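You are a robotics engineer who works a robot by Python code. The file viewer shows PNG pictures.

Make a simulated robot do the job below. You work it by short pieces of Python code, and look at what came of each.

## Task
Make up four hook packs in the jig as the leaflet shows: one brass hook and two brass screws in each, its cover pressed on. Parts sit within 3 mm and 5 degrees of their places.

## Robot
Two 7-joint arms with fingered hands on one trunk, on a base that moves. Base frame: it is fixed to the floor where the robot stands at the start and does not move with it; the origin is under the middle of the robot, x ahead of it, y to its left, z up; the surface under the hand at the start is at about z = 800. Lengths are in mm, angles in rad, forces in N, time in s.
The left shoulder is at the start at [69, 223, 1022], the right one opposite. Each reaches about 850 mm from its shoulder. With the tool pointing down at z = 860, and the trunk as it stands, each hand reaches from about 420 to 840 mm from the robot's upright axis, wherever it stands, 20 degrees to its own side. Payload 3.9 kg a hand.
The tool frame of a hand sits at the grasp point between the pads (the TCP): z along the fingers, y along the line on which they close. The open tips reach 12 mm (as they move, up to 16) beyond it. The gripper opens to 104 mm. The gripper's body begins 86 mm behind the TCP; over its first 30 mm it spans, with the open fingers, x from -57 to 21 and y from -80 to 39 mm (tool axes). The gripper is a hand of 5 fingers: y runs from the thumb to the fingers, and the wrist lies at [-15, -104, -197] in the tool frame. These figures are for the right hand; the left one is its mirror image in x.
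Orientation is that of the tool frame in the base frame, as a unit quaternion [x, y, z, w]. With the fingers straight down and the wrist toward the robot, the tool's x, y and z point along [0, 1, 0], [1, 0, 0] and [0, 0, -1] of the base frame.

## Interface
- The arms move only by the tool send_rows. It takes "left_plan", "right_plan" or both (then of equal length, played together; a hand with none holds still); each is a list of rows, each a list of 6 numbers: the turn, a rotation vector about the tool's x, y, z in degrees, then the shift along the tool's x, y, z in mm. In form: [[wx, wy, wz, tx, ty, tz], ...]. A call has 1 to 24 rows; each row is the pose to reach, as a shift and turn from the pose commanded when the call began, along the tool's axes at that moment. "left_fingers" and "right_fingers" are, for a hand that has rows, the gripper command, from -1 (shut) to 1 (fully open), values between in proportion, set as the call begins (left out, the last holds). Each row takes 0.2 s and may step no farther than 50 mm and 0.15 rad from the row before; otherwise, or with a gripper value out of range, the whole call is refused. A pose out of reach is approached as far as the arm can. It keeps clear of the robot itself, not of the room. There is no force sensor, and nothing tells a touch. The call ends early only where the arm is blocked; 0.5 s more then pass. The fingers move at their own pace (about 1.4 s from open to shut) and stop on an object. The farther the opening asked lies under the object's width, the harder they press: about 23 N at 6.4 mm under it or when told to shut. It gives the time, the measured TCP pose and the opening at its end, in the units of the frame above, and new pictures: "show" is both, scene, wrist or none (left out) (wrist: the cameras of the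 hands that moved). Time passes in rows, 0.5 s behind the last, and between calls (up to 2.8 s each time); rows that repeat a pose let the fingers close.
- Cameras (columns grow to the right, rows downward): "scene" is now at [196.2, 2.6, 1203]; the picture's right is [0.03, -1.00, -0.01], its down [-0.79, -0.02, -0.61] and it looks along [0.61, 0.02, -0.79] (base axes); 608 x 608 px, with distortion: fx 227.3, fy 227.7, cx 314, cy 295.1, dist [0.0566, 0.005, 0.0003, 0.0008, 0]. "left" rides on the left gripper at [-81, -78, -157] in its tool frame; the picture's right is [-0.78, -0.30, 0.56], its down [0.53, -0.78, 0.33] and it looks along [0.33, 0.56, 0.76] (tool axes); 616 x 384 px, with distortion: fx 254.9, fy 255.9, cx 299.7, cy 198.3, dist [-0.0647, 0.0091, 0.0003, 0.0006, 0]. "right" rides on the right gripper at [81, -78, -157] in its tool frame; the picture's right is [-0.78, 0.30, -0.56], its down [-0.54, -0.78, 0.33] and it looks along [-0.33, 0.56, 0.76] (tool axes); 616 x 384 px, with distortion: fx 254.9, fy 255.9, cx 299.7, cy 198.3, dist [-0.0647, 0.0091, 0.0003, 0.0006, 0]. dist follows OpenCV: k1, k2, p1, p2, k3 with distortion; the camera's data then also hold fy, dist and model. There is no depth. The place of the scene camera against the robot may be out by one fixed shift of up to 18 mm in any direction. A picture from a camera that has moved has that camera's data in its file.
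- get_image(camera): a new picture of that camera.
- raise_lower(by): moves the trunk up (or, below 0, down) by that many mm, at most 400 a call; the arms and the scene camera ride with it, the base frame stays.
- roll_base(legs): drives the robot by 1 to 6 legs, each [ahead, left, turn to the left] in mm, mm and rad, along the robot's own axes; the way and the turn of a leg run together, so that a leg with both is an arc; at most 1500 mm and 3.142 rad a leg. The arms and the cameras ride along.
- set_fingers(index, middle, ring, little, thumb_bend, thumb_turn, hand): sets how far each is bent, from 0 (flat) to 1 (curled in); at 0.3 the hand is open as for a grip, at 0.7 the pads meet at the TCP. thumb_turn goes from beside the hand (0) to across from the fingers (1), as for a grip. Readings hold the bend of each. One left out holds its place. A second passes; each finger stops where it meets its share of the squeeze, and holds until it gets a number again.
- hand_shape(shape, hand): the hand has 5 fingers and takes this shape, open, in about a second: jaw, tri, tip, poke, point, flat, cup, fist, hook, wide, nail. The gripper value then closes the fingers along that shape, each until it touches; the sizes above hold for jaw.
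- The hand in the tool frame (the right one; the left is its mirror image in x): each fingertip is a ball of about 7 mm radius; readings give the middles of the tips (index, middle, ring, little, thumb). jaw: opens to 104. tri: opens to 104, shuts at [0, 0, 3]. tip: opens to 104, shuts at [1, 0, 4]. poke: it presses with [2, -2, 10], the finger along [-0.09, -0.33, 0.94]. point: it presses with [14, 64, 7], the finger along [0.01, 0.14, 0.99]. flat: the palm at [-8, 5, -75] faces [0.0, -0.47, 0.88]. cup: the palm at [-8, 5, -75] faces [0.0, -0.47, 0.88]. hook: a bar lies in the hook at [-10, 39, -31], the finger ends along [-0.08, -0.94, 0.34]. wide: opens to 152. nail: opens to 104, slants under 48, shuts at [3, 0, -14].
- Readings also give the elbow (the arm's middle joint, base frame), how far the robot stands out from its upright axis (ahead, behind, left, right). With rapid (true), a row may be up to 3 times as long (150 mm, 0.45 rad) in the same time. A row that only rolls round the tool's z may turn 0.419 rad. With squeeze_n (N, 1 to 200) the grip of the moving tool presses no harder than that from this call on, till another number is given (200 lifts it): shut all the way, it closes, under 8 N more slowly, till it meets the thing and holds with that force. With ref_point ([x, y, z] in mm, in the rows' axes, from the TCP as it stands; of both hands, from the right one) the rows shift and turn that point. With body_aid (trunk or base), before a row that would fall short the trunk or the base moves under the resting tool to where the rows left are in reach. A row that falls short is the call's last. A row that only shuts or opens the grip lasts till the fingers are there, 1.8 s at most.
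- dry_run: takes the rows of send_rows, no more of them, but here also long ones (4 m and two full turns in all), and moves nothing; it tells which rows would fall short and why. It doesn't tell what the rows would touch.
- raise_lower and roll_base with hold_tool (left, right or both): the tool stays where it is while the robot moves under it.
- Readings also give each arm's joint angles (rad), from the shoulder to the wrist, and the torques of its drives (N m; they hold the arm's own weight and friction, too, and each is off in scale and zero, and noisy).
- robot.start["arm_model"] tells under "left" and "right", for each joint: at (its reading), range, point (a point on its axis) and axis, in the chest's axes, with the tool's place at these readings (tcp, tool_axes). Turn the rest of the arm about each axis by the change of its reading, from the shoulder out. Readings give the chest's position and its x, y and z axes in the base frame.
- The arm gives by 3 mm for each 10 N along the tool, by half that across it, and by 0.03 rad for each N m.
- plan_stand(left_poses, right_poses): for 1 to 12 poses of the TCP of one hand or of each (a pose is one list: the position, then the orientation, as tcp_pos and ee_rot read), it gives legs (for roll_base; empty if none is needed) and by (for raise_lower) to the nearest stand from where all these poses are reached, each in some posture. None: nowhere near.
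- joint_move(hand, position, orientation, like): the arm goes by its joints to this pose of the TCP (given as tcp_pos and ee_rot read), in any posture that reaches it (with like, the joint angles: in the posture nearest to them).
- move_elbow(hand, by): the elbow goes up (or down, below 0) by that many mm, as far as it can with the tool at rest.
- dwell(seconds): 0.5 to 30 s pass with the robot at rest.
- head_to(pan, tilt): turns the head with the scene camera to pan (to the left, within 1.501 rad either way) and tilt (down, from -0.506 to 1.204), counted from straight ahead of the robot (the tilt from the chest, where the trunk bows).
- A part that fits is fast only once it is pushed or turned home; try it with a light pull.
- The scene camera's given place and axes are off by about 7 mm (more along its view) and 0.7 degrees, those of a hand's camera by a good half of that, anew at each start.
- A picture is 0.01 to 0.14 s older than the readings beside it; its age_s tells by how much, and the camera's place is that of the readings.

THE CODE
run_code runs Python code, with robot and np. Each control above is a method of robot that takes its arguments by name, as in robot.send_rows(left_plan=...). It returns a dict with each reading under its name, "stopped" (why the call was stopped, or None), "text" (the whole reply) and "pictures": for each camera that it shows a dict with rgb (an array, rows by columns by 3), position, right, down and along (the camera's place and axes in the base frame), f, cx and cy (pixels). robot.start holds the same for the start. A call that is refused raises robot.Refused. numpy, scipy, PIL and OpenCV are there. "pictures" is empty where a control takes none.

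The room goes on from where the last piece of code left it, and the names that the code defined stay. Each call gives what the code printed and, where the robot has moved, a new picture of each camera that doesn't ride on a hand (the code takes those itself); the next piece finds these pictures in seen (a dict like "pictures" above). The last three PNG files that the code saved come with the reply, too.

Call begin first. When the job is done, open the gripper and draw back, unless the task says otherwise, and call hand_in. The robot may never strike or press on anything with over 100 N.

Request:
begin()

```text
The code runs in /workdir/runs/start0.
t: 0.0
left_tcp_pos: [453.5, 210.8, 1080.0]
left_ee_rot: [0.707, 0.707, 0.0, -0.001]
left_gripper_width: 103.8
left_shape: jaw
left_bend: [0.3, 0.3, 0.3, 0.3, 0.3, 0.97]
left_fingertips: [[-6.0, 58.4, 2.8], [11.1, 59.1, 4.0], [28.4, 60.1, -0.4], [42.8, 57.0, -18.6], [0.4, -58.5, 2.5]]
left_joint angles: [1.983, 0.82, -0.876, 1.988, 1.428, -2.012, 1.03]
left_joint torques: [8.74, -1.06, 3.55, -1.94, -0.82, 0.38, -0.08]
left_elbow: [295.4, 450.8, 1083.5]
right_tcp_pos: [520.4, -261.6, 1089.3]
right_ee_rot: [0.707, 0.708, -0.001, -0.001]
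right_gripper_width: 103.7
right_shape: jaw
right_bend: [0.3, 0.3, 0.3, 0.3, 0.3, 0.97]
right_fingertips: [[5.9, 57.9, 3.0], [-11.2, 59.0, 4.2], [-28.5, 59.2, -0.6], [-42.9, 56.6, -19.1], [0.7, -59.7, 2.1]]
right_joint angles: [1.883, 0.794, -0.782, 1.731, -1.906, 1.984, -2.424]
right_joint torques: [12.61, -0.08, 3.56, 0.54, -0.49, -0.68, -0.25]
right_elbow: [304.3, -448.9, 1061.2]
trunk travel left (down, up): [-150.0, 241.0]
robot x, y, heading: [-0.7, 0.3, -0.001]
stands out: [597.0, 432.0, 530.0, 527.0]
chest position: [31.6, 0.3, 1030.1]
chest axes: [[0.9782, 0.0, -0.2079], [0.0, 1.0, 0.0001], [0.2079, -0.0001, 0.9782]]
head pan, tilt: [0.026, 0.705]
at 0 s; pictures: scene
```

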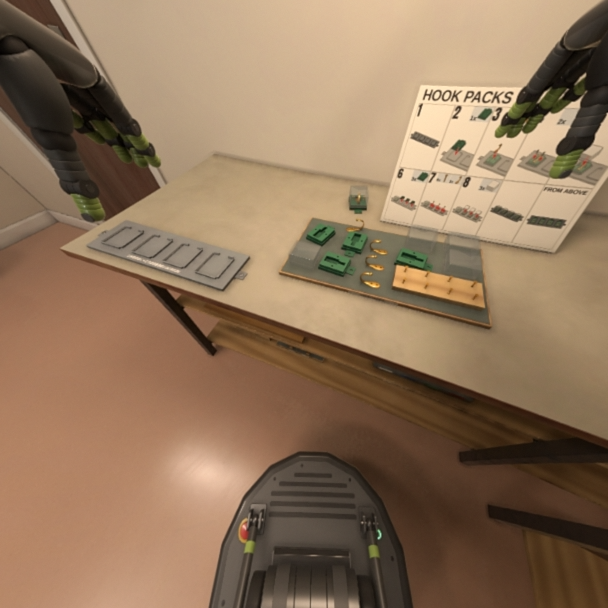

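```python
import numpy as np, cv2
from PIL import Image
print(robot.start.keys())
print(robot.start['arm_model'])
s=robot.start['pictures']['scene']
print({k:v for k,v in s.items() if k!='rgb'})
def save(p,name,crop=None,sc=1):
    im=Image.fromarray(p['rgb'] if isinstance(p,dict) else p)
    if crop: im=im.crop(crop)
    if sc!=1: im=im.resize((int(im.width*sc),int(im.height*sc)),Image.LANCZOS)
    im.save(name)
save(s,'a.png',(260,70,608,340),3.5)
r=robot.get_image(camera='right'); l=robot.get_image(camera='left')
print(r.keys()); print(r['text'])
save(r['pictures']['right'],'b.png',sc=2);save(l['pictures']['left'],'c.png',sc=2)
```

```text
dict_keys(['stopped', 'text', 't', 'left_tcp_pos', 'left_ee_rot', 'left_gripper_width', 'left_shape', 'left_bend', 'left_fingertips', 'left_joint angles', 'left_joint torques', 'left_elbow', 'right_tcp_pos', 'right_ee_rot', 'right_gripper_width', 'right_shape', 'right_bend', 'right_fingertips', 'right_joint angles', 'right_joint torques', 'right_elbow', 'trunk travel left (down, up)', 'robot x, y, heading', 'stands out', 'chest position', 'chest axes', 'head pan, tilt', 'pictures', 'arm_model'])
{'left': {'at': [1.98339, 0.82065, -0.87685, 1.98776, 1.42698, -2.01184, 1.03044], 'range': [[-1.15192, 2.96706], [-0.40143, 2.56563], [-2.56563, 2.56563], [0.03491, 2.51327], [-2.86234, 2.86234], [-2.00713, 2.00713], [-3.00197, 3.00197]], 'point': [[37.7, 153.6, 0.3], [37.7, 223.2, 0.3], [99.0, 295.1, 27.3], [247.2, 452.4, 106.5], [259.0, 386.5, 179.2], [255.4, 227.0, 309.0], [296.9, 227.0, 272.9]], 'axis': [[0.0, -1.0, 0.0001], [-0.403, 0.0001, 0.9152], [-0.6239, -0.7316, -0.2746], [0.738, -0.4361, -0.515], [0.0177, 0.7754, -0.6313], [-0.5618, -0.5146, -0.6477], [-0.7554, 0.0, 0.6552]], 'slides': [False, False, False, False, False, False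, False], 'tcp': [398.7, 212.0, 137.9], 'tool_axes': [[0.0, 1.0, -0.0001], [0.9779, 0.0001, 0.209], [0.209, -0.0001, -0.9779]]}, 'right': {'at': [1.88269, 0.79343, -0.78243, 1.73206, -1.90555, 1.98461, -2.42339], 'range': [[-1.15192, 2.96706], [-0.40143, 2.56563], [-2.56563, 2.56563], [0.03491, 2.51327], [-2.86234, 2.86234], [-2.00713, 2.00713], [-3.00197, 3.00197]], 'point': [[37.7, -153.4, 0.3], [37.7, -222.9, 0.3], [103.2, -293.0, 21.6], [261.4, -446.5, 87.9], [289.8, -400.7, 170.7], [320.3, -276.8, 332.0], [361.8, -276.8, 295.9]], 'axis': [[0.0, -1.0, 0.0001], [0.3089, -0.0001, -0.9511], [0.6672, -0.7127, 0.2167], [-0.6985, -0.4974, 0.5145], [0.1484, 0.6026, 0.7841], [-0.4318, 0.7528, -0.4969], [0.7549, 0.0001, -0.6558]], 'slides': [False, False, False, False, False, False, False], 'tcp': [463.5, -261.8, 160.8], 'tool_axes': [[-0.0003, 1.0, -0.0002], [0.9781, 0.0003, 0.2082], [0.2082, -0.0001, -0.9781]]}}
{'position': array([ 196.2,    2.6, 1203. ]), 'right': array([ 0.0255, -0.9997, -0.0055]), 'down': array([-0.792 , -0.0168, -0.6104]), 'along': array([ 0.6101,  0.0199, -0.7921]), 'f': 227.3, 'cx': 314.0, 'cy': 295.1, 'fy': 227.7, 'dist': array([0.0566, 0.005 , 0.0003, 0.0008, 0.    ]), 'model': 'radial', 'age_s': 0.022}
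dict_keys(['stopped', 'text', 'taken', 'pictures'])
taken
at 0 s; pictures: a.png, b.png, c.png
```

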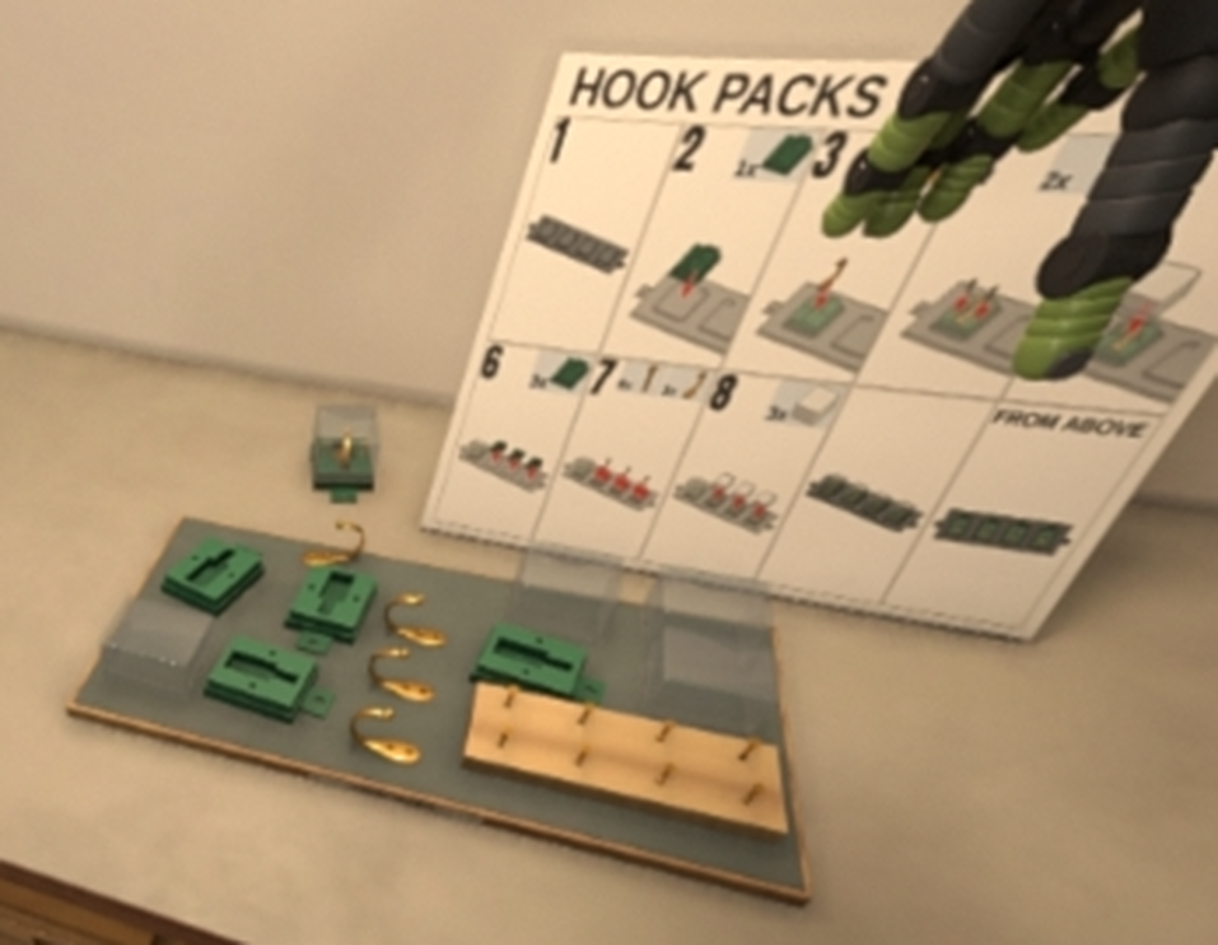

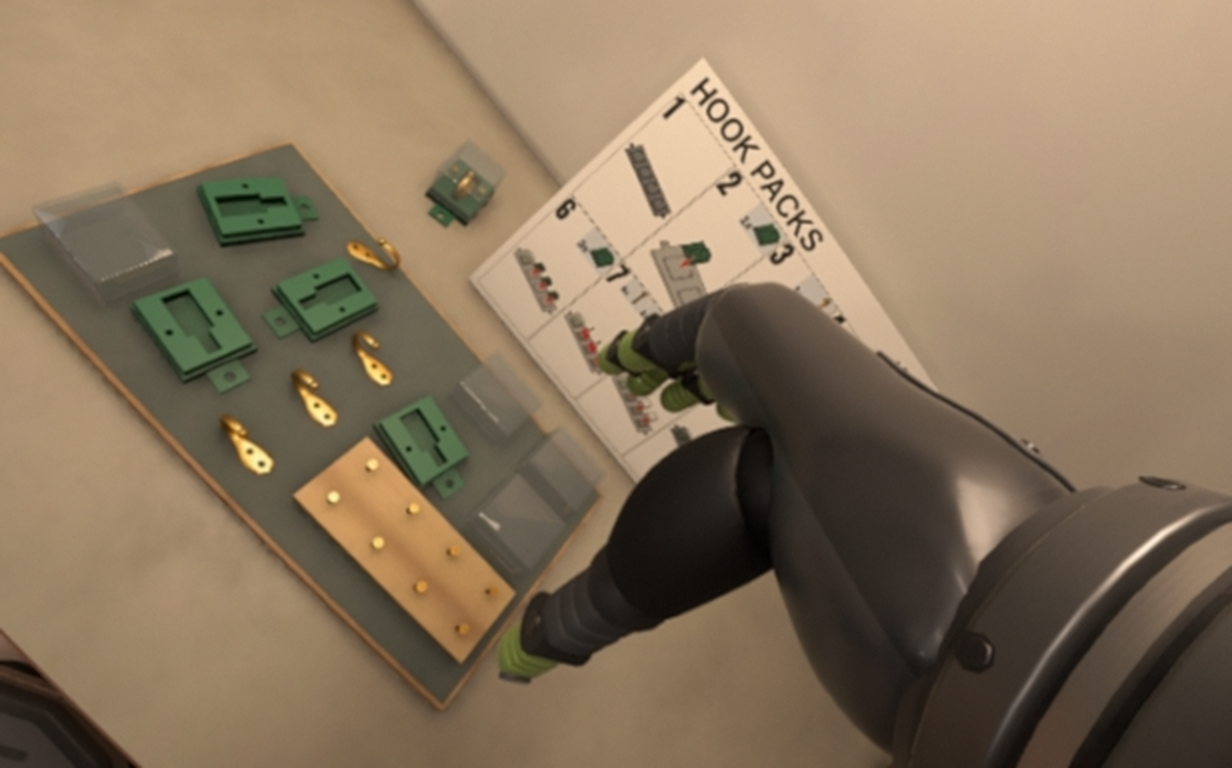

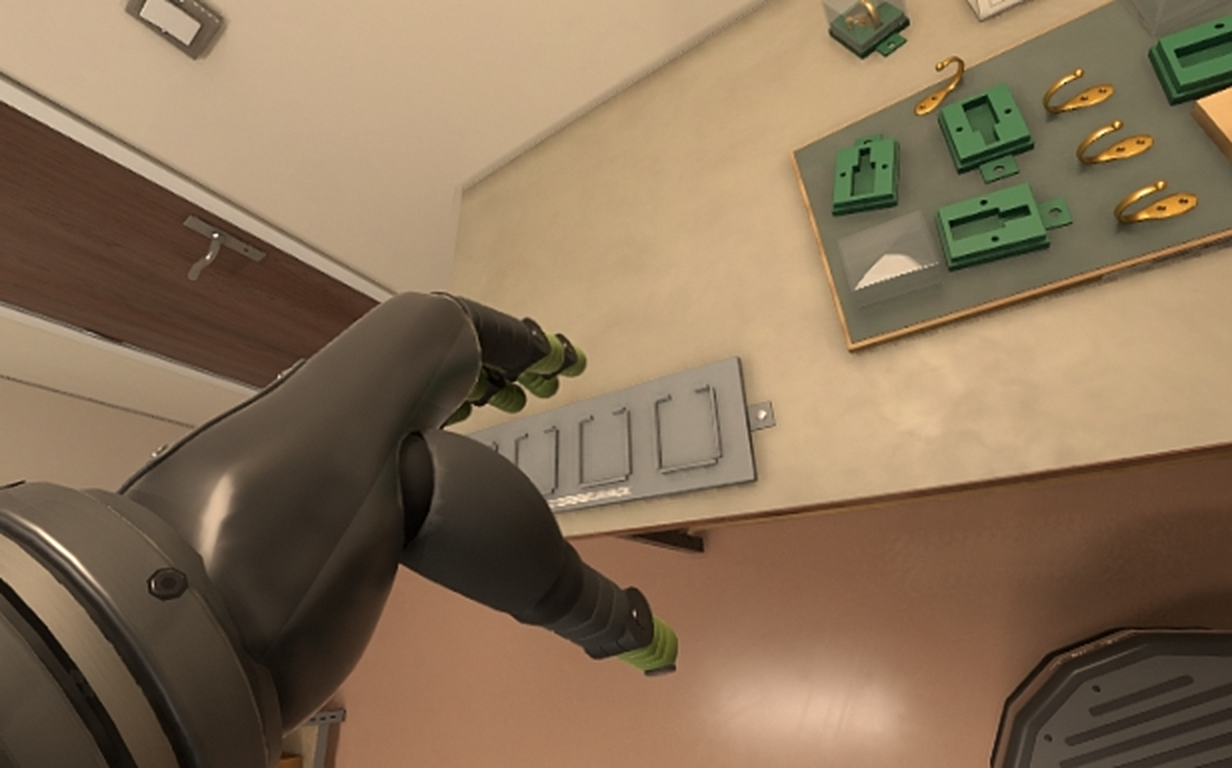

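```python
from scipy.spatial.transform import Rotation as Rot
import time
np.set_printoptions(precision=2,suppress=True,linewidth=200)
def Kof(p): return np.array([[p['f'],0,p['cx']],[0,p['fy'],p['cy']],[0,0,1.]])
def Rof(p): return np.array([p['right'],p['down'],p['along']],float).T
def ray(p,uv):
    uv=np.array(uv,float).reshape(-1,1,2)
    n=cv2.undistortPointsIter(uv,Kof(p),np.array(p['dist'],float),None,None,(3,50,1e-9)).reshape(-1,2)
    d=np.c_[n,np.ones(len(n))]@Rof(p).T
    return d/np.linalg.norm(d,axis=1)[:,None]
def onz(p,uv,z):
    d=ray(p,uv); o=np.array(p['position'],float)
    return o+d*((z-o[2])/d[:,2])[:,None]
def proj(p,X):
    X=np.array(X,float).reshape(-1,3)
    c=(X-np.array(p['position']))@Rof(p)
    z=np.maximum(c[:,2],1e-3)
    x=c[:,0]/z;y=c[:,1]/z
    k1,k2,p1,p2,k3=p['dist']
    r2=x*x+y*y; f=1+k1*r2+k2*r2*r2+k3*r2**3
    xd=x*f+2*p1*x*y+p2*(r2+2*x*x); yd=y*f+p1*(r2+2*y*y)+2*p2*x*y
    return np.c_[p['f']*xd+p['cx'],p['fy']*yd+p['cy']]
def tri(obs):
    A=np.zeros((3,3));b=np.zeros(3)
    for p,uv in obs:
        d=ray(p,uv)[0];M=np.eye(3)-np.outer(d,d);A+=M;b+=M@np.array(p['position'])
    X=np.linalg.solve(A,b)
    return X,[np.round(proj(p,X)[0]-uv,1) for p,uv in obs]
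def ortho(p,x0,x1,y0,y1,z,s=2,grid=50,name=None):
    # picture: up=+x, left=+y
    H=int((x1-x0)*s);W=int((y1-y0)*s)
    v,u=np.mgrid[0:H,0:W]
    X=np.stack([x1-(v+.5)/s,y1-(u+.5)/s,np.full(u.shape,z,float)],-1).reshape(-1,3)
    uv=proj(p,X).reshape(H,W,2).astype(np.float32)
    im=cv2.remap(np.ascontiguousarray(p['rgb']),uv[...,0],uv[...,1],cv2.INTER_CUBIC)
    if grid:
        ov=im.copy()
        for x in range(int(np.ceil(x0/grid))*grid,int(x1)+1,grid):
            vv=int((x1-x)*s);cv2.line(ov,(0,vv),(W,vv),(0,255,255),1)
        for y in range(int(np.ceil(y0/grid))*grid,int(y1)+1,grid):
            uu=int((y1-y)*s);cv2.line(ov,(uu,0),(uu,H),(0,255,255),1)
        im=cv2.addWeighted(im,.75,ov,.25,0)
        for x in range(int(np.ceil(x0/grid))*grid,int(x1)+1,grid):
            cv2.putText(im,str(x),(2,int((x1-x)*s)-2),0,.4,(255,255,255),1)
        for y in range(int(np.ceil(y0/grid))*grid,int(y1)+1,grid):
            cv2.putText(im,str(y),(int((y1-y)*s)+2,12),0,.4,(255,255,255),1)
    if name: Image.fromarray(im).save(name)
    return im
S0=s;R0=r['pictures']['right'];L0=l['pictures']['left']
print({k:v for k,v in R0.items() if k!='rgb'})
print(tri([(R0,(220,354.5)),(S0,(490.5,327))]))
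print(tri([(R0,(146,72)),(S0,(312.5,218.5)),(L0,(396,76))]))
print(tri([(S0,(279.5,273.5)),(L0,(425,174.5))]))
ortho(S0,300,850,-450,550,800,1.3,name='a.png');
ortho(R0,380,750,-350,100,800,2.5,name='b.png');
ortho(L0,380,750,-150,400,800,2.2,name='c.png');
```

```text
{'position': array([ 443.3, -179.4, 1245.8]), 'right': array([ 0.3 , -0.78,  0.56]), 'down': array([-0.78, -0.54, -0.33]), 'along': array([ 0.56, -0.33, -0.76]), 'f': 254.9, 'cx': 299.7, 'cy': 198.3, 'fy': 255.9, 'dist': array([-0.06,  0.01,  0.  ,  0.  ,  0.  ]), 'model': 'radial', 'age_s': 0.04}
(array([ 434.84, -338.77,  798.38]), [array([-1.5, -2.6]), array([3. , 0.9])])
(array([799.08,  19.11, 807.84]), [array([-0. ,  1.1]), array([ 1.9, -3. ]), array([-1. ,  4.7])])
(array([578.55,  92.21, 799.34]), [array([ 2.7, -2.2]), array([-1.5,  4.7])])
at 0 s; pictures: a.png, b.png, c.png
```

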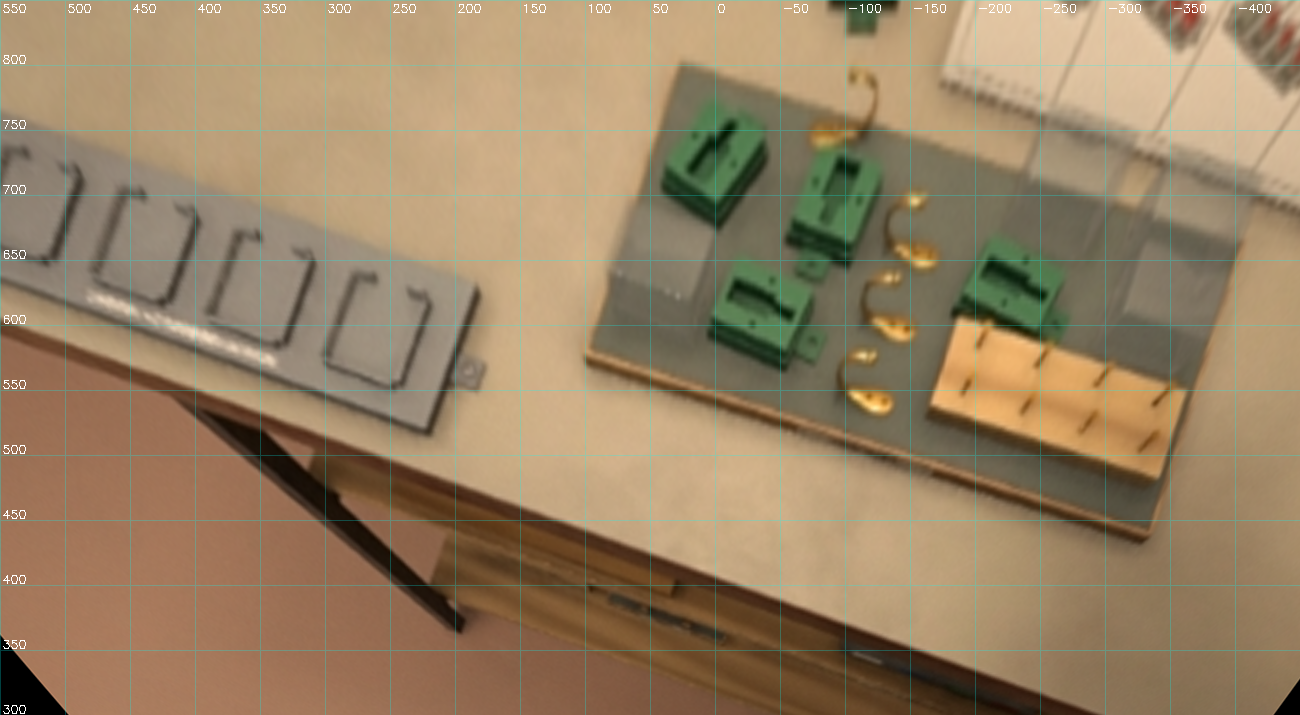

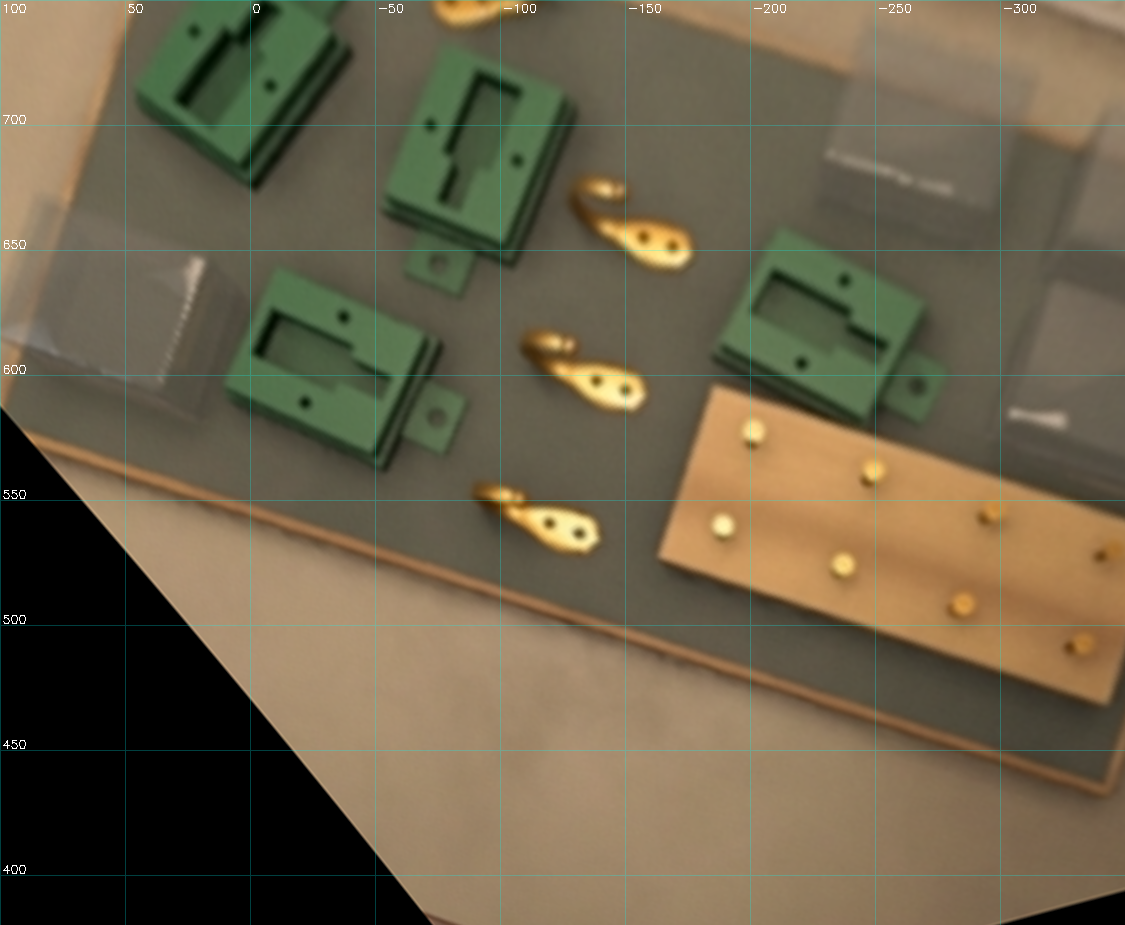

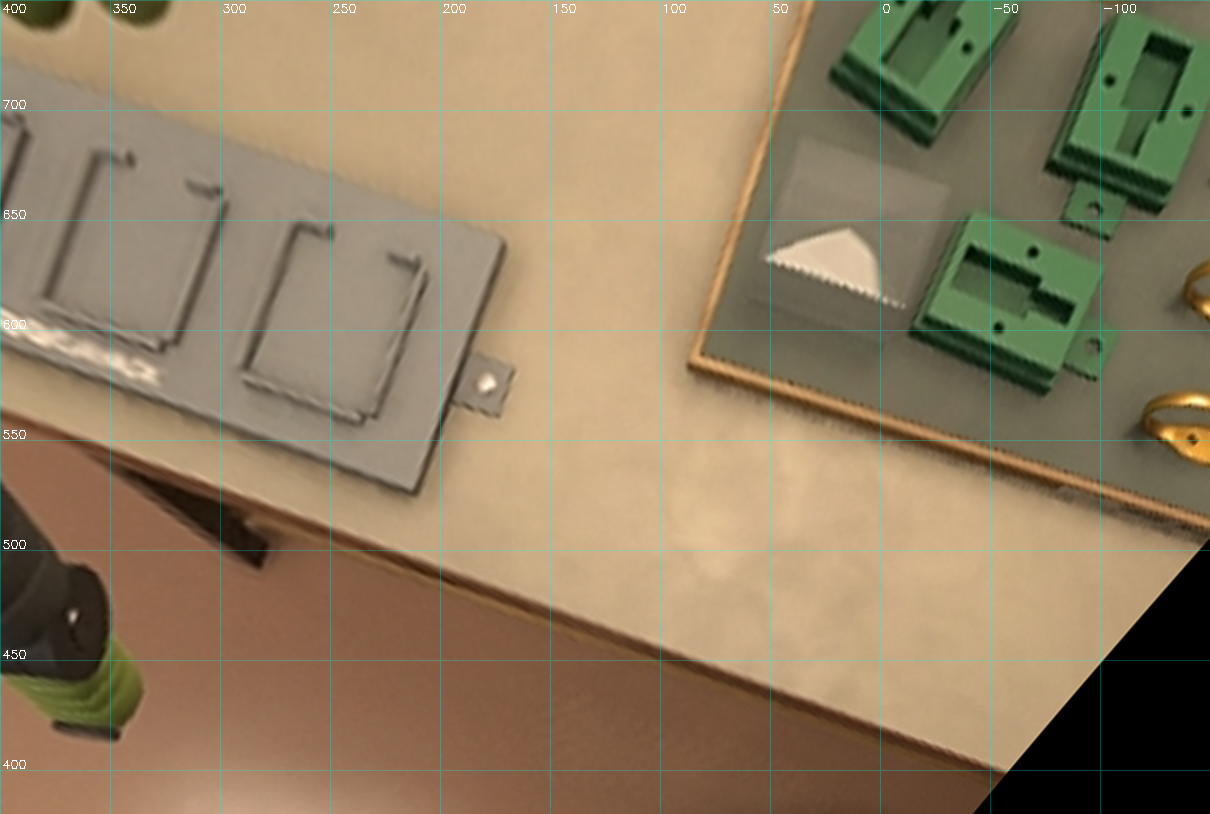

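```python
ST={'r':robot.start}
def upd(r):
    if 'left_tcp_pos' in r: ST['r']=r
    if r.get('stopped'): print('STOPPED:',r['stopped'])
    return r
def pose(h):
    r=ST['r'];return np.array(r[h+'_tcp_pos'],float),Rot.from_quat(r[h+'_ee_rot']).as_matrix()
RD=np.array([[0,1,0],[1,0,0],[0,0,-1.]])
def Rz(d): return Rot.from_euler('z',d,degrees=True).as_matrix()
def Rx(d): return Rot.from_euler('x',d,degrees=True).as_matrix()
def Ry(d): return Rot.from_euler('y',d,degrees=True).as_matrix()
def Rdown(yaw): return Rz(yaw)@RD
def mkrows(p0,R0_,way,step=40,astep=7.5):
    rows=[];pa,Ra=p0,R0_
    for p,R in way:
        p=np.array(p,float)
        rv=Rot.from_matrix(Ra.T@R).as_rotvec()
        n=max(1,int(np.ceil(np.linalg.norm(p-pa)/step)),int(np.ceil(np.degrees(np.linalg.norm(rv))/astep)))
        for i in range(1,n+1):
            pi=pa+(p-pa)*i/n;Ri=Ra@Rot.from_rotvec(rv*i/n).as_matrix()
            rows.append(list(np.r_[Rot.from_matrix(R0_.T@Ri).as_rotvec(degrees=True),R0_.T@(pi-p0)].astype(float)))
        pa,Ra=p,R
    return rows
for nm,a,b,c in [('tl',(420.5,85.5),(351.5,29),None),('bl',(380.5,220.5),(235.5,139),None)]:
    print(nm,tri([(S0,a),(R0,b)]))
print(onz(S0,[(555,252),(380.5,220.5)],800))
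print(onz(S0,[(61,248),(608,432),(215,153)],800))
print(onz(S0,[(305,452)],200),onz(S0,[(305,452)],300),onz(S0,[(213,353),(462,460),(490,513)],0))
print(robot.start['right_tcp_pos'],robot.start['right_ee_rot'],robot.start['right_joint angles'])
print([m for m in dir(robot) if not m.startswith('_')])
```

```text
tl (array([ 990.34, -242.79, 1044.86]), [array([-0.3, -0.9]), array([-0.2,  1.2])])
bl (array([ 818.23, -185.45,  778.7 ]), [array([0.1, 0.1]), array([-0.1, -0.2])])
[[ 650.48 -566.05  800.  ]
 [ 787.4  -175.79  800.  ]]
[[ 640.92  645.53  800.  ]
 [ 271.46 -409.2   800.  ]
 [1230.49  436.65  800.  ]]
[[261.14  42.28 200.  ]] [[254.66  38.32 300.  ]] [[ 707.18  581.82    0.  ]
 [ 276.92 -600.33    0.  ]
 [ 132.02 -635.98    0.  ]]
[520.4, -261.6, 1089.3] [0.707, 0.708, -0.001, -0.001] [1.883, 0.794, -0.782, 1.731, -1.906, 1.984, -2.424]
['Refused', 'start']
at 0 s; pictures: none, as the robot has not moved
```

```python
r=upd(robot.roll_base(legs=[[0,0,-0.335]]))
print(r['text'])
TH=-19.2
RT=Rz(TH)
def T(u,v,z): return RT@np.array([u,v,z],float)
def toT(p): return np.array(p,float)@RT
def go(h,way,step=40,astep=7.5,show='none',fingers=None,hold=0,**kw):
    p0,R0_=pose(h)
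    rows=mkrows(p0,R0_,way,step,astep)
    if len(rows)+hold>24:
        # split
        n=20; rw=rows[n-1]
        k={h+'_plan':rows[:n]}
        if fingers is not None:k[h+'_fingers']=fingers
        r=upd(robot.send_rows(**k,**kw))
        if r['stopped']: return r
        # remaining waypoints
        rem=[(p0+R0_@np.array(w[3:]),R0_@Rot.from_rotvec(w[:3],degrees=True).as_matrix()) for w in rows[n:]]
        if not rem: rem=[way[-1]]
        return go(h,rem,step*1.1,astep*1.1,show,None,hold,**kw)
    rows+= [rows[-1]]*hold
    k={h+'_plan':rows}
    if fingers is not None:k[h+'_fingers']=fingers
    if show!='none':k['show']=show
    return upd(robot.send_rows(**k,**kw))
def dry(h,way,step=40,astep=7.5):
    p0,R0_=pose(h)
    rows=[]
    for p,R in way:
        rows.append(list(np.r_[Rot.from_matrix(R0_.T@R).as_rotvec(degrees=True),R0_.T@(np.array(p)-p0)].astype(float)))
    return robot.dry_run(**{h+'_plan':rows})
print(toT(pose('right')[0]),toT(pose('left')[0]))
print(toT([787,-176,800]),toT([650,-566,800]))
print(dry('right',[(T(640,-130,1000),Rdown(TH))])['text'])
```

```text
t: 1.6
left_tcp_pos: [497.4, 55.2, 1079.9]
left_ee_rot: [0.813, 0.583, 0.0, -0.001]
left_gripper_width: 103.8
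left_shape: jaw
left_bend: [0.3, 0.3, 0.3, 0.3, 0.3, 0.97]
left_fingertips: [[-6.0, 58.4, 2.8], [11.1, 59.1, 4.0], [28.4, 60.1, -0.4], [42.8, 57.0, -18.6], [0.4, -58.5, 2.5]]
left_joint angles: [1.984, 0.82, -0.878, 1.986, 1.428, -2.012, 1.03]
left_joint torques: [8.41, -0.54, 3.73, -1.67, -0.77, 0.47, -0.06]
left_elbow: [428.9, 334.0, 1082.5]
right_tcp_pos: [409.3, -415.2, 1089.4]
right_ee_rot: [0.813, 0.583, -0.002, -0.002]
right_gripper_width: 103.7
right_shape: jaw
right_bend: [0.3, 0.3, 0.3, 0.3, 0.3, 0.97]
right_fingertips: [[5.9, 57.9, 3.0], [-11.2, 59.0, 4.2], [-28.5, 59.2, -0.6], [-42.9, 56.6, -19.1], [0.7, -59.7, 2.1]]
right_joint angles: [1.881, 0.794, -0.782, 1.731, -1.906, 1.984, -2.424]
right_joint torques: [13.2, -0.32, 3.49, 0.25, -0.56, -0.54, -0.23]
right_elbow: [148.2, -521.5, 1060.9]
trunk travel left (down, up): [-150.0, 241.0]
robot x, y, heading: [4.5, -3.4, -0.332]
stands out: [597.0, 432.0, 530.0, 527.0]
chest position: [29.9, -10.4, 1029.8]
chest axes: [[0.9262, -0.3145, -0.2079], [0.3215, 0.9469, -0.0003], [0.1969, -0.0666, 0.9782]]
head pan, tilt: [0.026, 0.705]
[ 523.08 -257.5  1089.4 ] [ 451.58  215.71 1079.9 ]
[801.1   92.61 800.  ] [ 799.98 -320.75  800.  ]
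every row is in reach
right fingertips at the last pose, as now bent (base frame): [[618.0, -347.0, 998.0], [613.0, -363.0, 997.0], [608.0, -379.0, 1001.0], [601.0, -393.0, 1020.0], [505.0, -314.0, 999.0]]
at 2 s; pictures: scene
```

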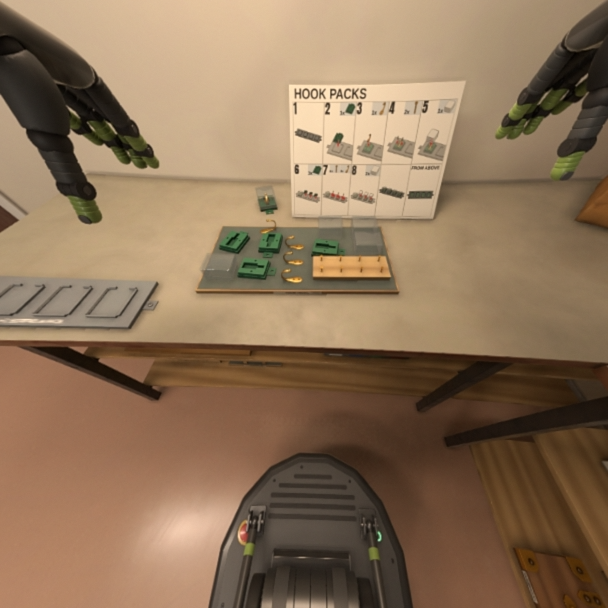

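```python
S1=seen['scene']
print(toT(tri([(S0,(420.5,85.5)),(S1,(289.5,84.5)),(R0,(351.5,29))])[0]))
r=go('right',[(T(650,-130,1060),Rdown(TH))],show='wrist')
R1=r['pictures']['right'];save(R1,'a.png',sc=2)
print(toT(pose('right')[0]))
```

```text
[1015.53   96.92 1044.7 ]
[ 649.82 -130.67 1060.4 ]
at 4 s; pictures: scene, a.png
```

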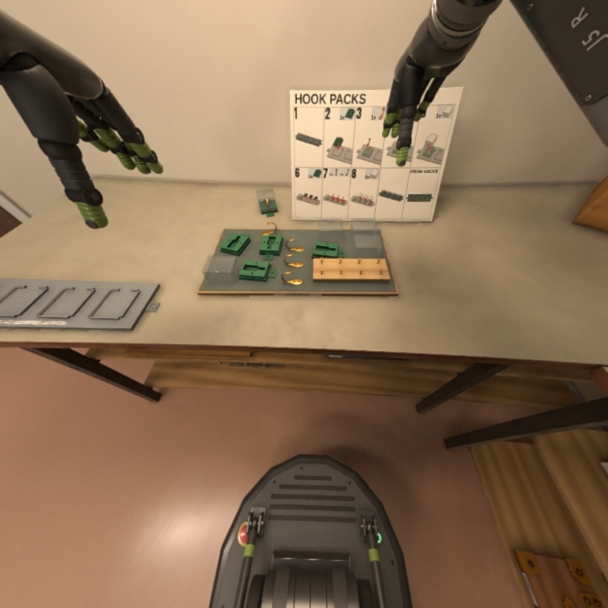

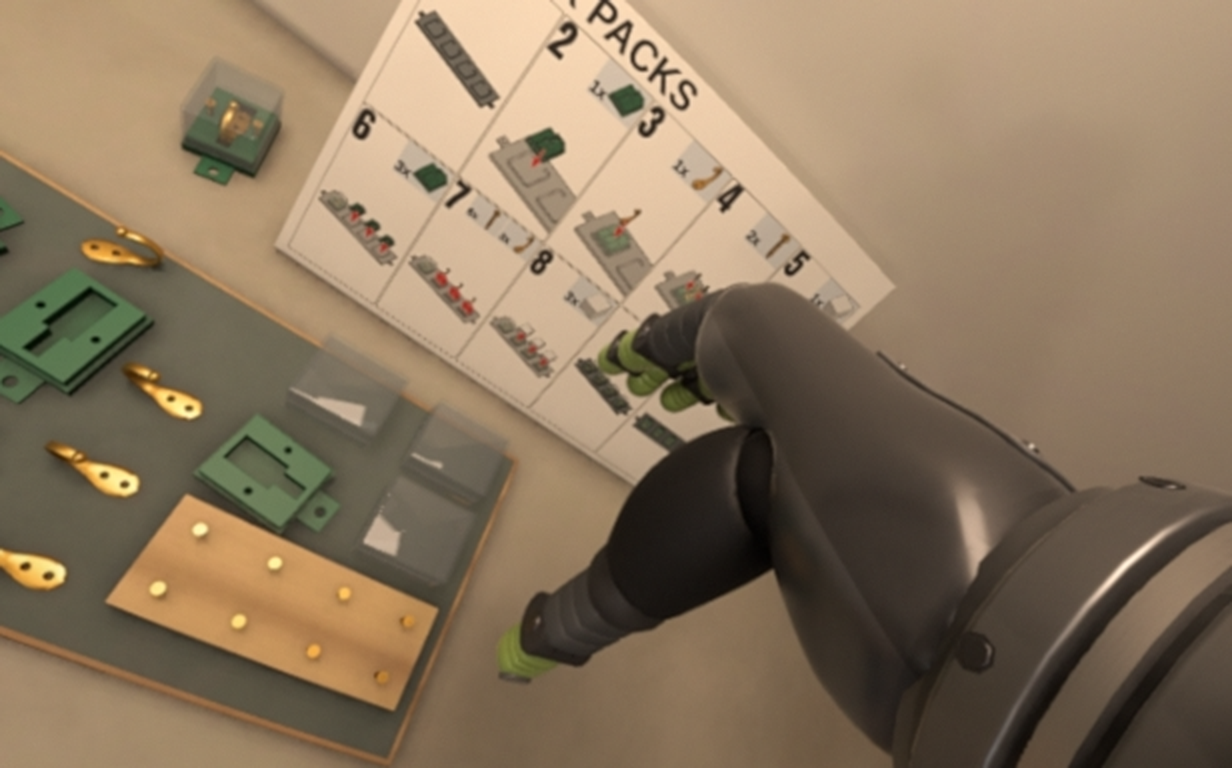

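```python
S2=seen['scene']
for o in [[(S1,(466,81)),(R1,(447.7,143.3))],[(S1,(292,217)),(R1,(138,123)),(R0,(235.5,139))],[(S1,(397.5,292)),(R1,(194.5,382)),(R0,(220,354.5))]]:
    X,e=tri(o);print(toT(X),e)
print(ST['r']['text'])
```

```text
[ 952.64 -329.75 1061.6 ] [array([ 4.1, -4.7]), array([-5.6,  0.2])]
[828.02  94.89 782.38] [array([ 0.8, -0. ]), array([ 0.7, -0.9]), array([-1.5, -0.3])]
[ 520.58 -177.26  801.72] [array([ 3.9, -0.4]), array([-3.2, -1.9]), array([-1.4, -1.3])]
t: 3.7
left_tcp_pos: [497.4, 55.7, 1079.8]
left_ee_rot: [0.813, 0.583, 0.0, -0.001]
left_gripper_width: 103.8
left_shape: jaw
left_bend: [0.3, 0.3, 0.3, 0.3, 0.3, 0.97]
left_fingertips: [[-6.0, 58.4, 2.8], [11.1, 59.1, 4.0], [28.4, 60.1, -0.4], [42.8, 57.0, -18.6], [0.4, -58.5, 2.5]]
left_joint angles: [1.957, 0.819, -0.866, 1.995, 1.414, -2.014, 1.03]
left_joint torques: [8.64, -0.77, 3.59, -1.86, -0.82, 0.38, -0.08]
left_elbow: [425.3, 333.7, 1083.6]
right_tcp_pos: [570.7, -337.1, 1060.4]
right_ee_rot: [0.816, 0.579, 0.0, 0.001]
right_gripper_width: 103.9
right_shape: jaw
right_bend: [0.3, 0.3, 0.3, 0.3, 0.3, 0.97]
right_fingertips: [[5.9, 57.9, 3.0], [-11.2, 59.0, 4.2], [-28.5, 59.2, -0.6], [-42.9, 56.6, -19.1], [0.7, -59.7, 2.1]]
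right_joint angles: [1.983, 0.415, -1.131, 1.26, -2.033, 1.676, -2.405]
right_joint torques: [16.66, 0.83, 4.61, 1.39, -0.44, -0.59, -0.22]
right_elbow: [239.2, -437.2, 1100.6]
right joints allow a turn about the tool's z of: [1.396, -0.524]
trunk travel left (down, up): [-150.0, 241.0]
robot x, y, heading: [4.5, -3.5, -0.33]
stands out: [725.0, 430.0, 531.0, 418.0]
chest position: [28.1, -9.1, 1033.7]
chest axes: [[0.9275, -0.3146, -0.202], [0.3211, 0.947, -0.0005], [0.1915, -0.0644, 0.9794]]
head pan, tilt: [0.026, 0.705]
at 4 s; pictures: none, as the robot has not moved
```

```python
def rect(p,O,ex,ey,w,h,s=3,name=None):
    H=int(h*s);W=int(w*s)
    v,u=np.mgrid[0:H,0:W]
    X=O[None,None]+((u+.5)/s)[...,None]*ex+((v+.5)/s)[...,None]*ey
    uv=proj(p,X.reshape(-1,3)).reshape(H,W,2).astype(np.float32)
    im=cv2.remap(np.ascontiguousarray(p['rgb']),uv[...,0],uv[...,1],cv2.INTER_CUBIC)
    if name: Image.fromarray(im).save(name)
    return im
LO=T(935,105,1070);lex=T(0,-1,0);ley=T(805,0,800)-T(935,0,1070);ley/=np.linalg.norm(ley)
LP=[]
for i,v in enumerate([-30,-170,-310]):
    r=go('right',[(T(710,v,950),Rdown(TH))],show='wrist')
    LP.append(r['pictures']['right']);print(toT(pose('right')[0]))
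    rect(LP[-1],LO,lex,ley,450,310,3,'abc'[i]+'.png')
```

```text
[709.49 -28.67 951.7 ]
[ 710.63 -170.59  948.2 ]
[ 709.43 -308.55  948.8 ]
at 8 s; pictures: scene, a.png, b.png, c.png
```

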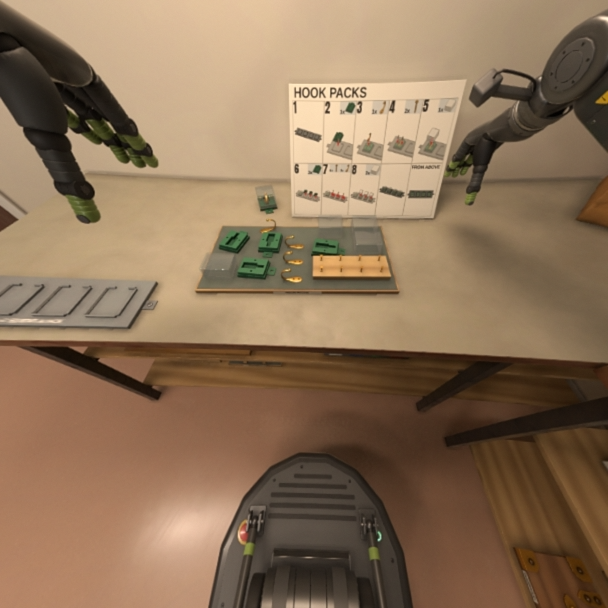

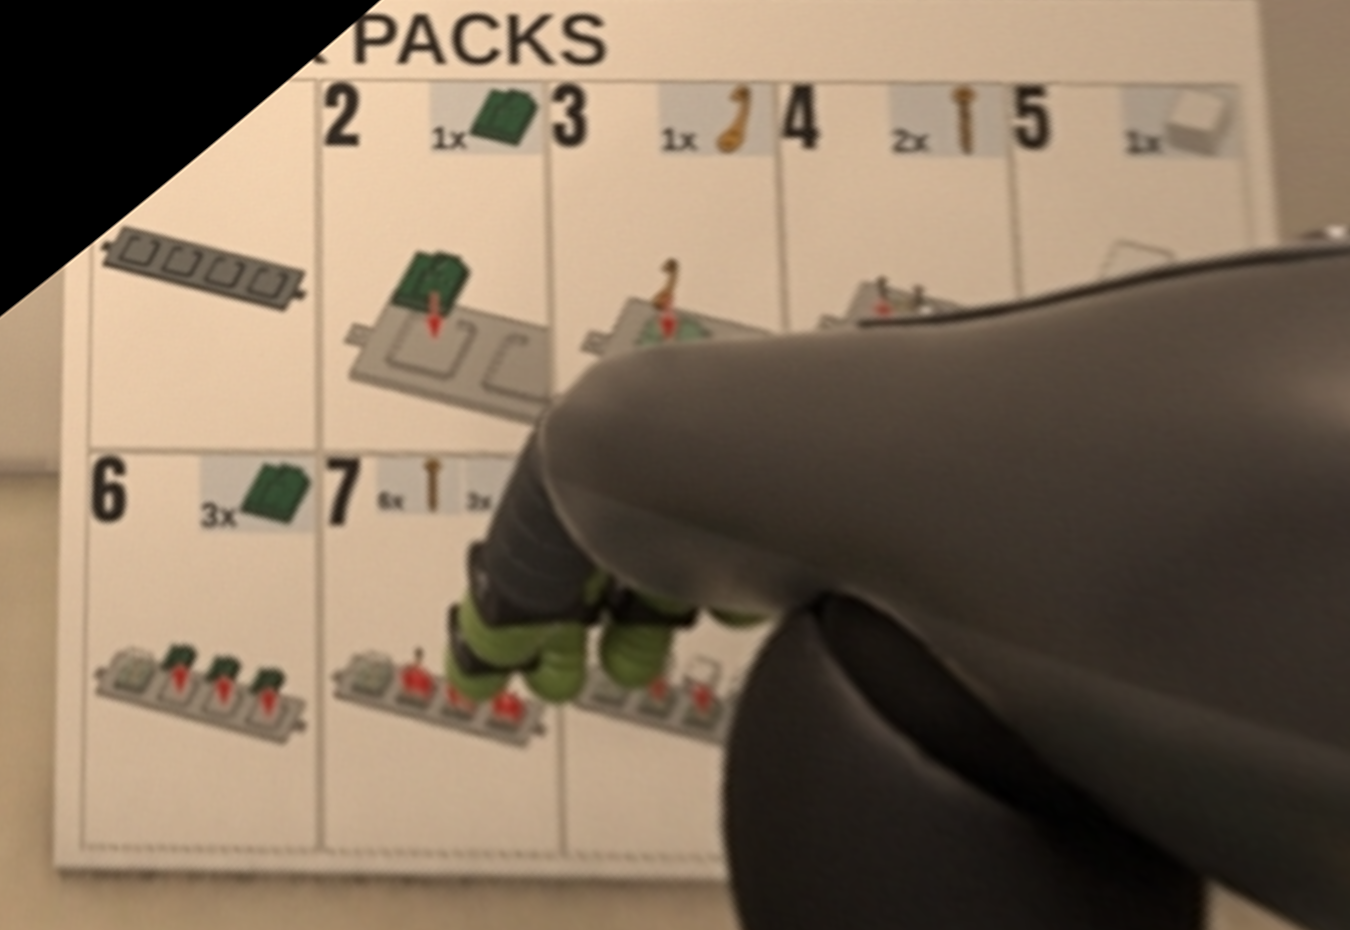

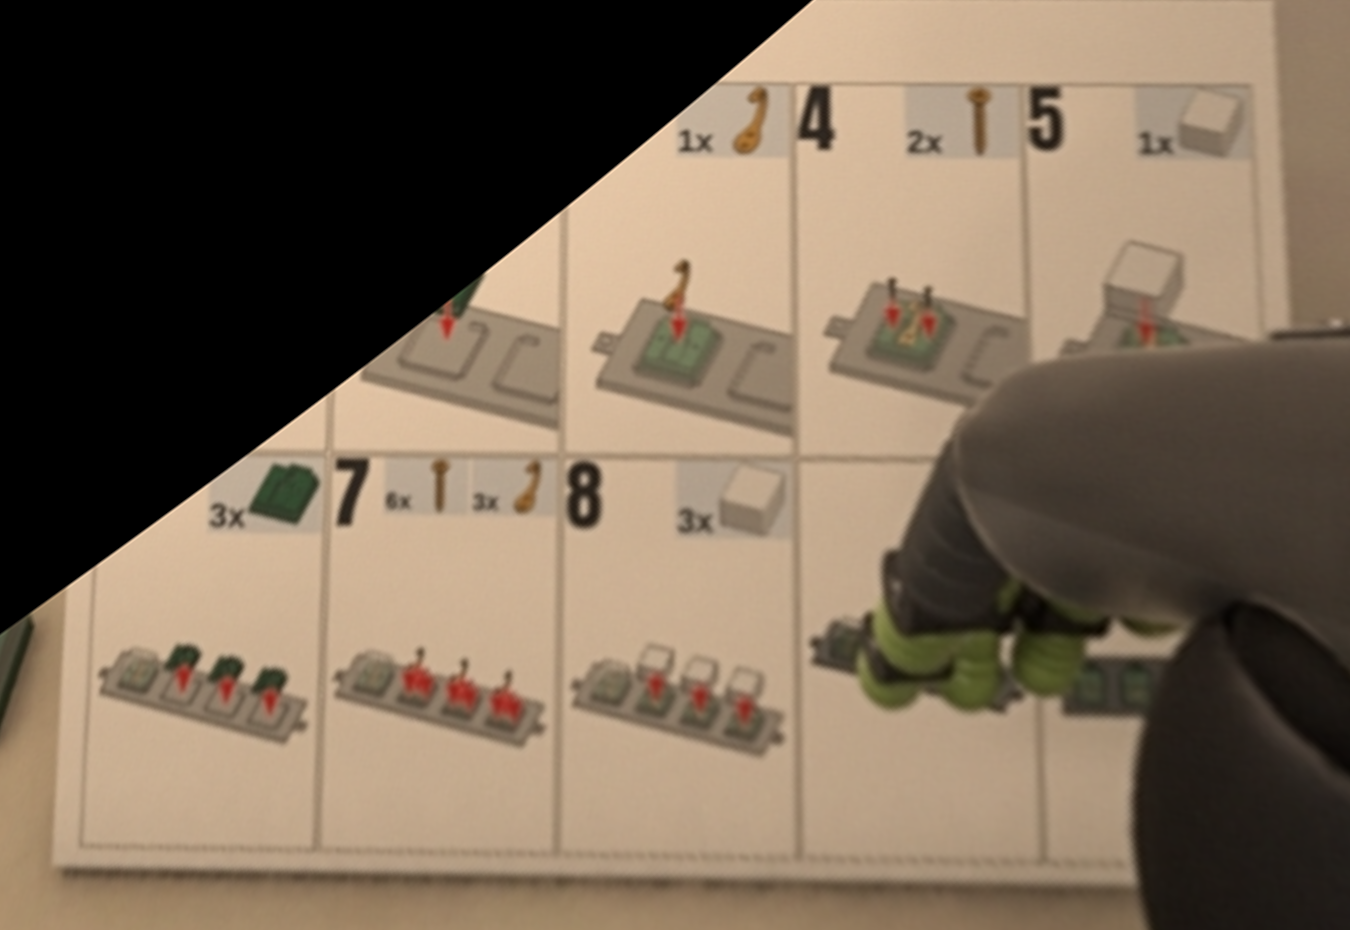

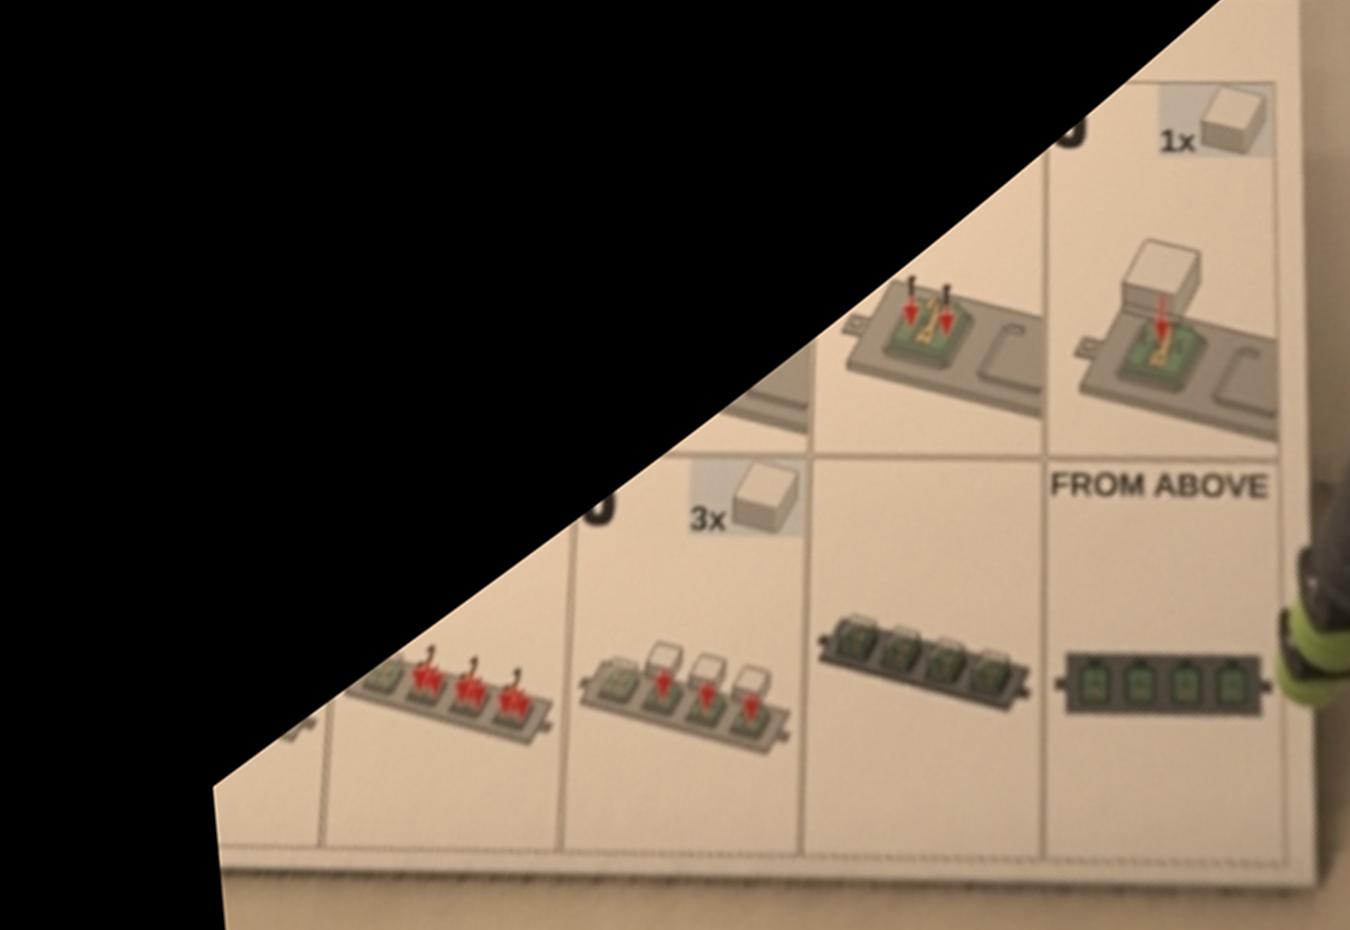

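```python
save(LP[0],'a.png',sc=2);save(LP[1],'b.png',sc=2)
r=go('right',[(T(710,-310,1000),Rdown(TH)),(T(520,-330,1080),Rdown(TH))])
print(dry('left',[(T(680,300,1000),Rdown(TH))])['text'])
r=go('left',[(T(680,300,1000),Rdown(TH))],show='wrist')
L1=r['pictures']['left'];save(L1,'c.png',sc=2);print(r['text'])
```

```text
every row is in reach
left fingertips at the last pose, as now bent (base frame): [[792.0, 35.0, 998.0], [799.0, 51.0, 997.0], [805.0, 66.0, 1001.0], [807.0, 81.0, 1020.0], [684.0, 79.0, 999.0]]
t: 12.9
left_tcp_pos: [739.4, 59.0, 1000.1]
left_ee_rot: [0.816, 0.578, 0.001, -0.001]
left_gripper_width: 103.8
left_shape: jaw
left_bend: [0.3, 0.3, 0.3, 0.3, 0.3, 0.97]
left_fingertips: [[-6.0, 58.4, 2.8], [11.1, 59.1, 4.0], [28.4, 60.1, -0.4], [42.8, 57.0, -18.6], [0.4, -58.5, 2.5]]
left_joint angles: [1.876, 0.691, -1.131, 1.197, 1.166, -1.48, 0.422]
left_joint torques: [12.67, -0.83, 4.44, 0.51, -0.43, 0.61, -0.12]
left_elbow: [448.0, 292.5, 1059.0]
right_tcp_pos: [380.7, -484.1, 1081.1]
right_ee_rot: [0.817, 0.577, -0.001, 0.0]
right_gripper_width: 103.9
right_shape: jaw
right_bend: [0.3, 0.3, 0.3, 0.3, 0.3, 0.97]
right_fingertips: [[5.9, 57.9, 3.0], [-11.2, 59.0, 4.2], [-28.5, 59.2, -0.6], [-42.9, 56.6, -19.1], [0.7, -59.7, 2.1]]
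right_joint angles: [2.004, 1.035, -1.0, 1.707, -1.763, 1.803, -2.543]
right_joint torques: [10.65, -1.94, 4.11, 0.08, -0.41, -0.8, -0.23]
right_elbow: [70.3, -548.1, 1074.7]
left joints allow a turn about the tool's z of: [1.047, -1.571]
trunk travel left (down, up): [-150.0, 241.0]
robot x, y, heading: [4.5, -3.5, -0.33]
stands out: [758.0, 431.0, 492.0, 573.0]
chest position: [30.5, -9.8, 1029.9]
chest axes: [[0.9265, -0.3142, -0.2069], [0.3212, 0.947, 0.0004], [0.1958, -0.0669, 0.9784]]
head pan, tilt: [0.026, 0.705]
at 13 s; pictures: scene, a.png, b.png, c.png
```

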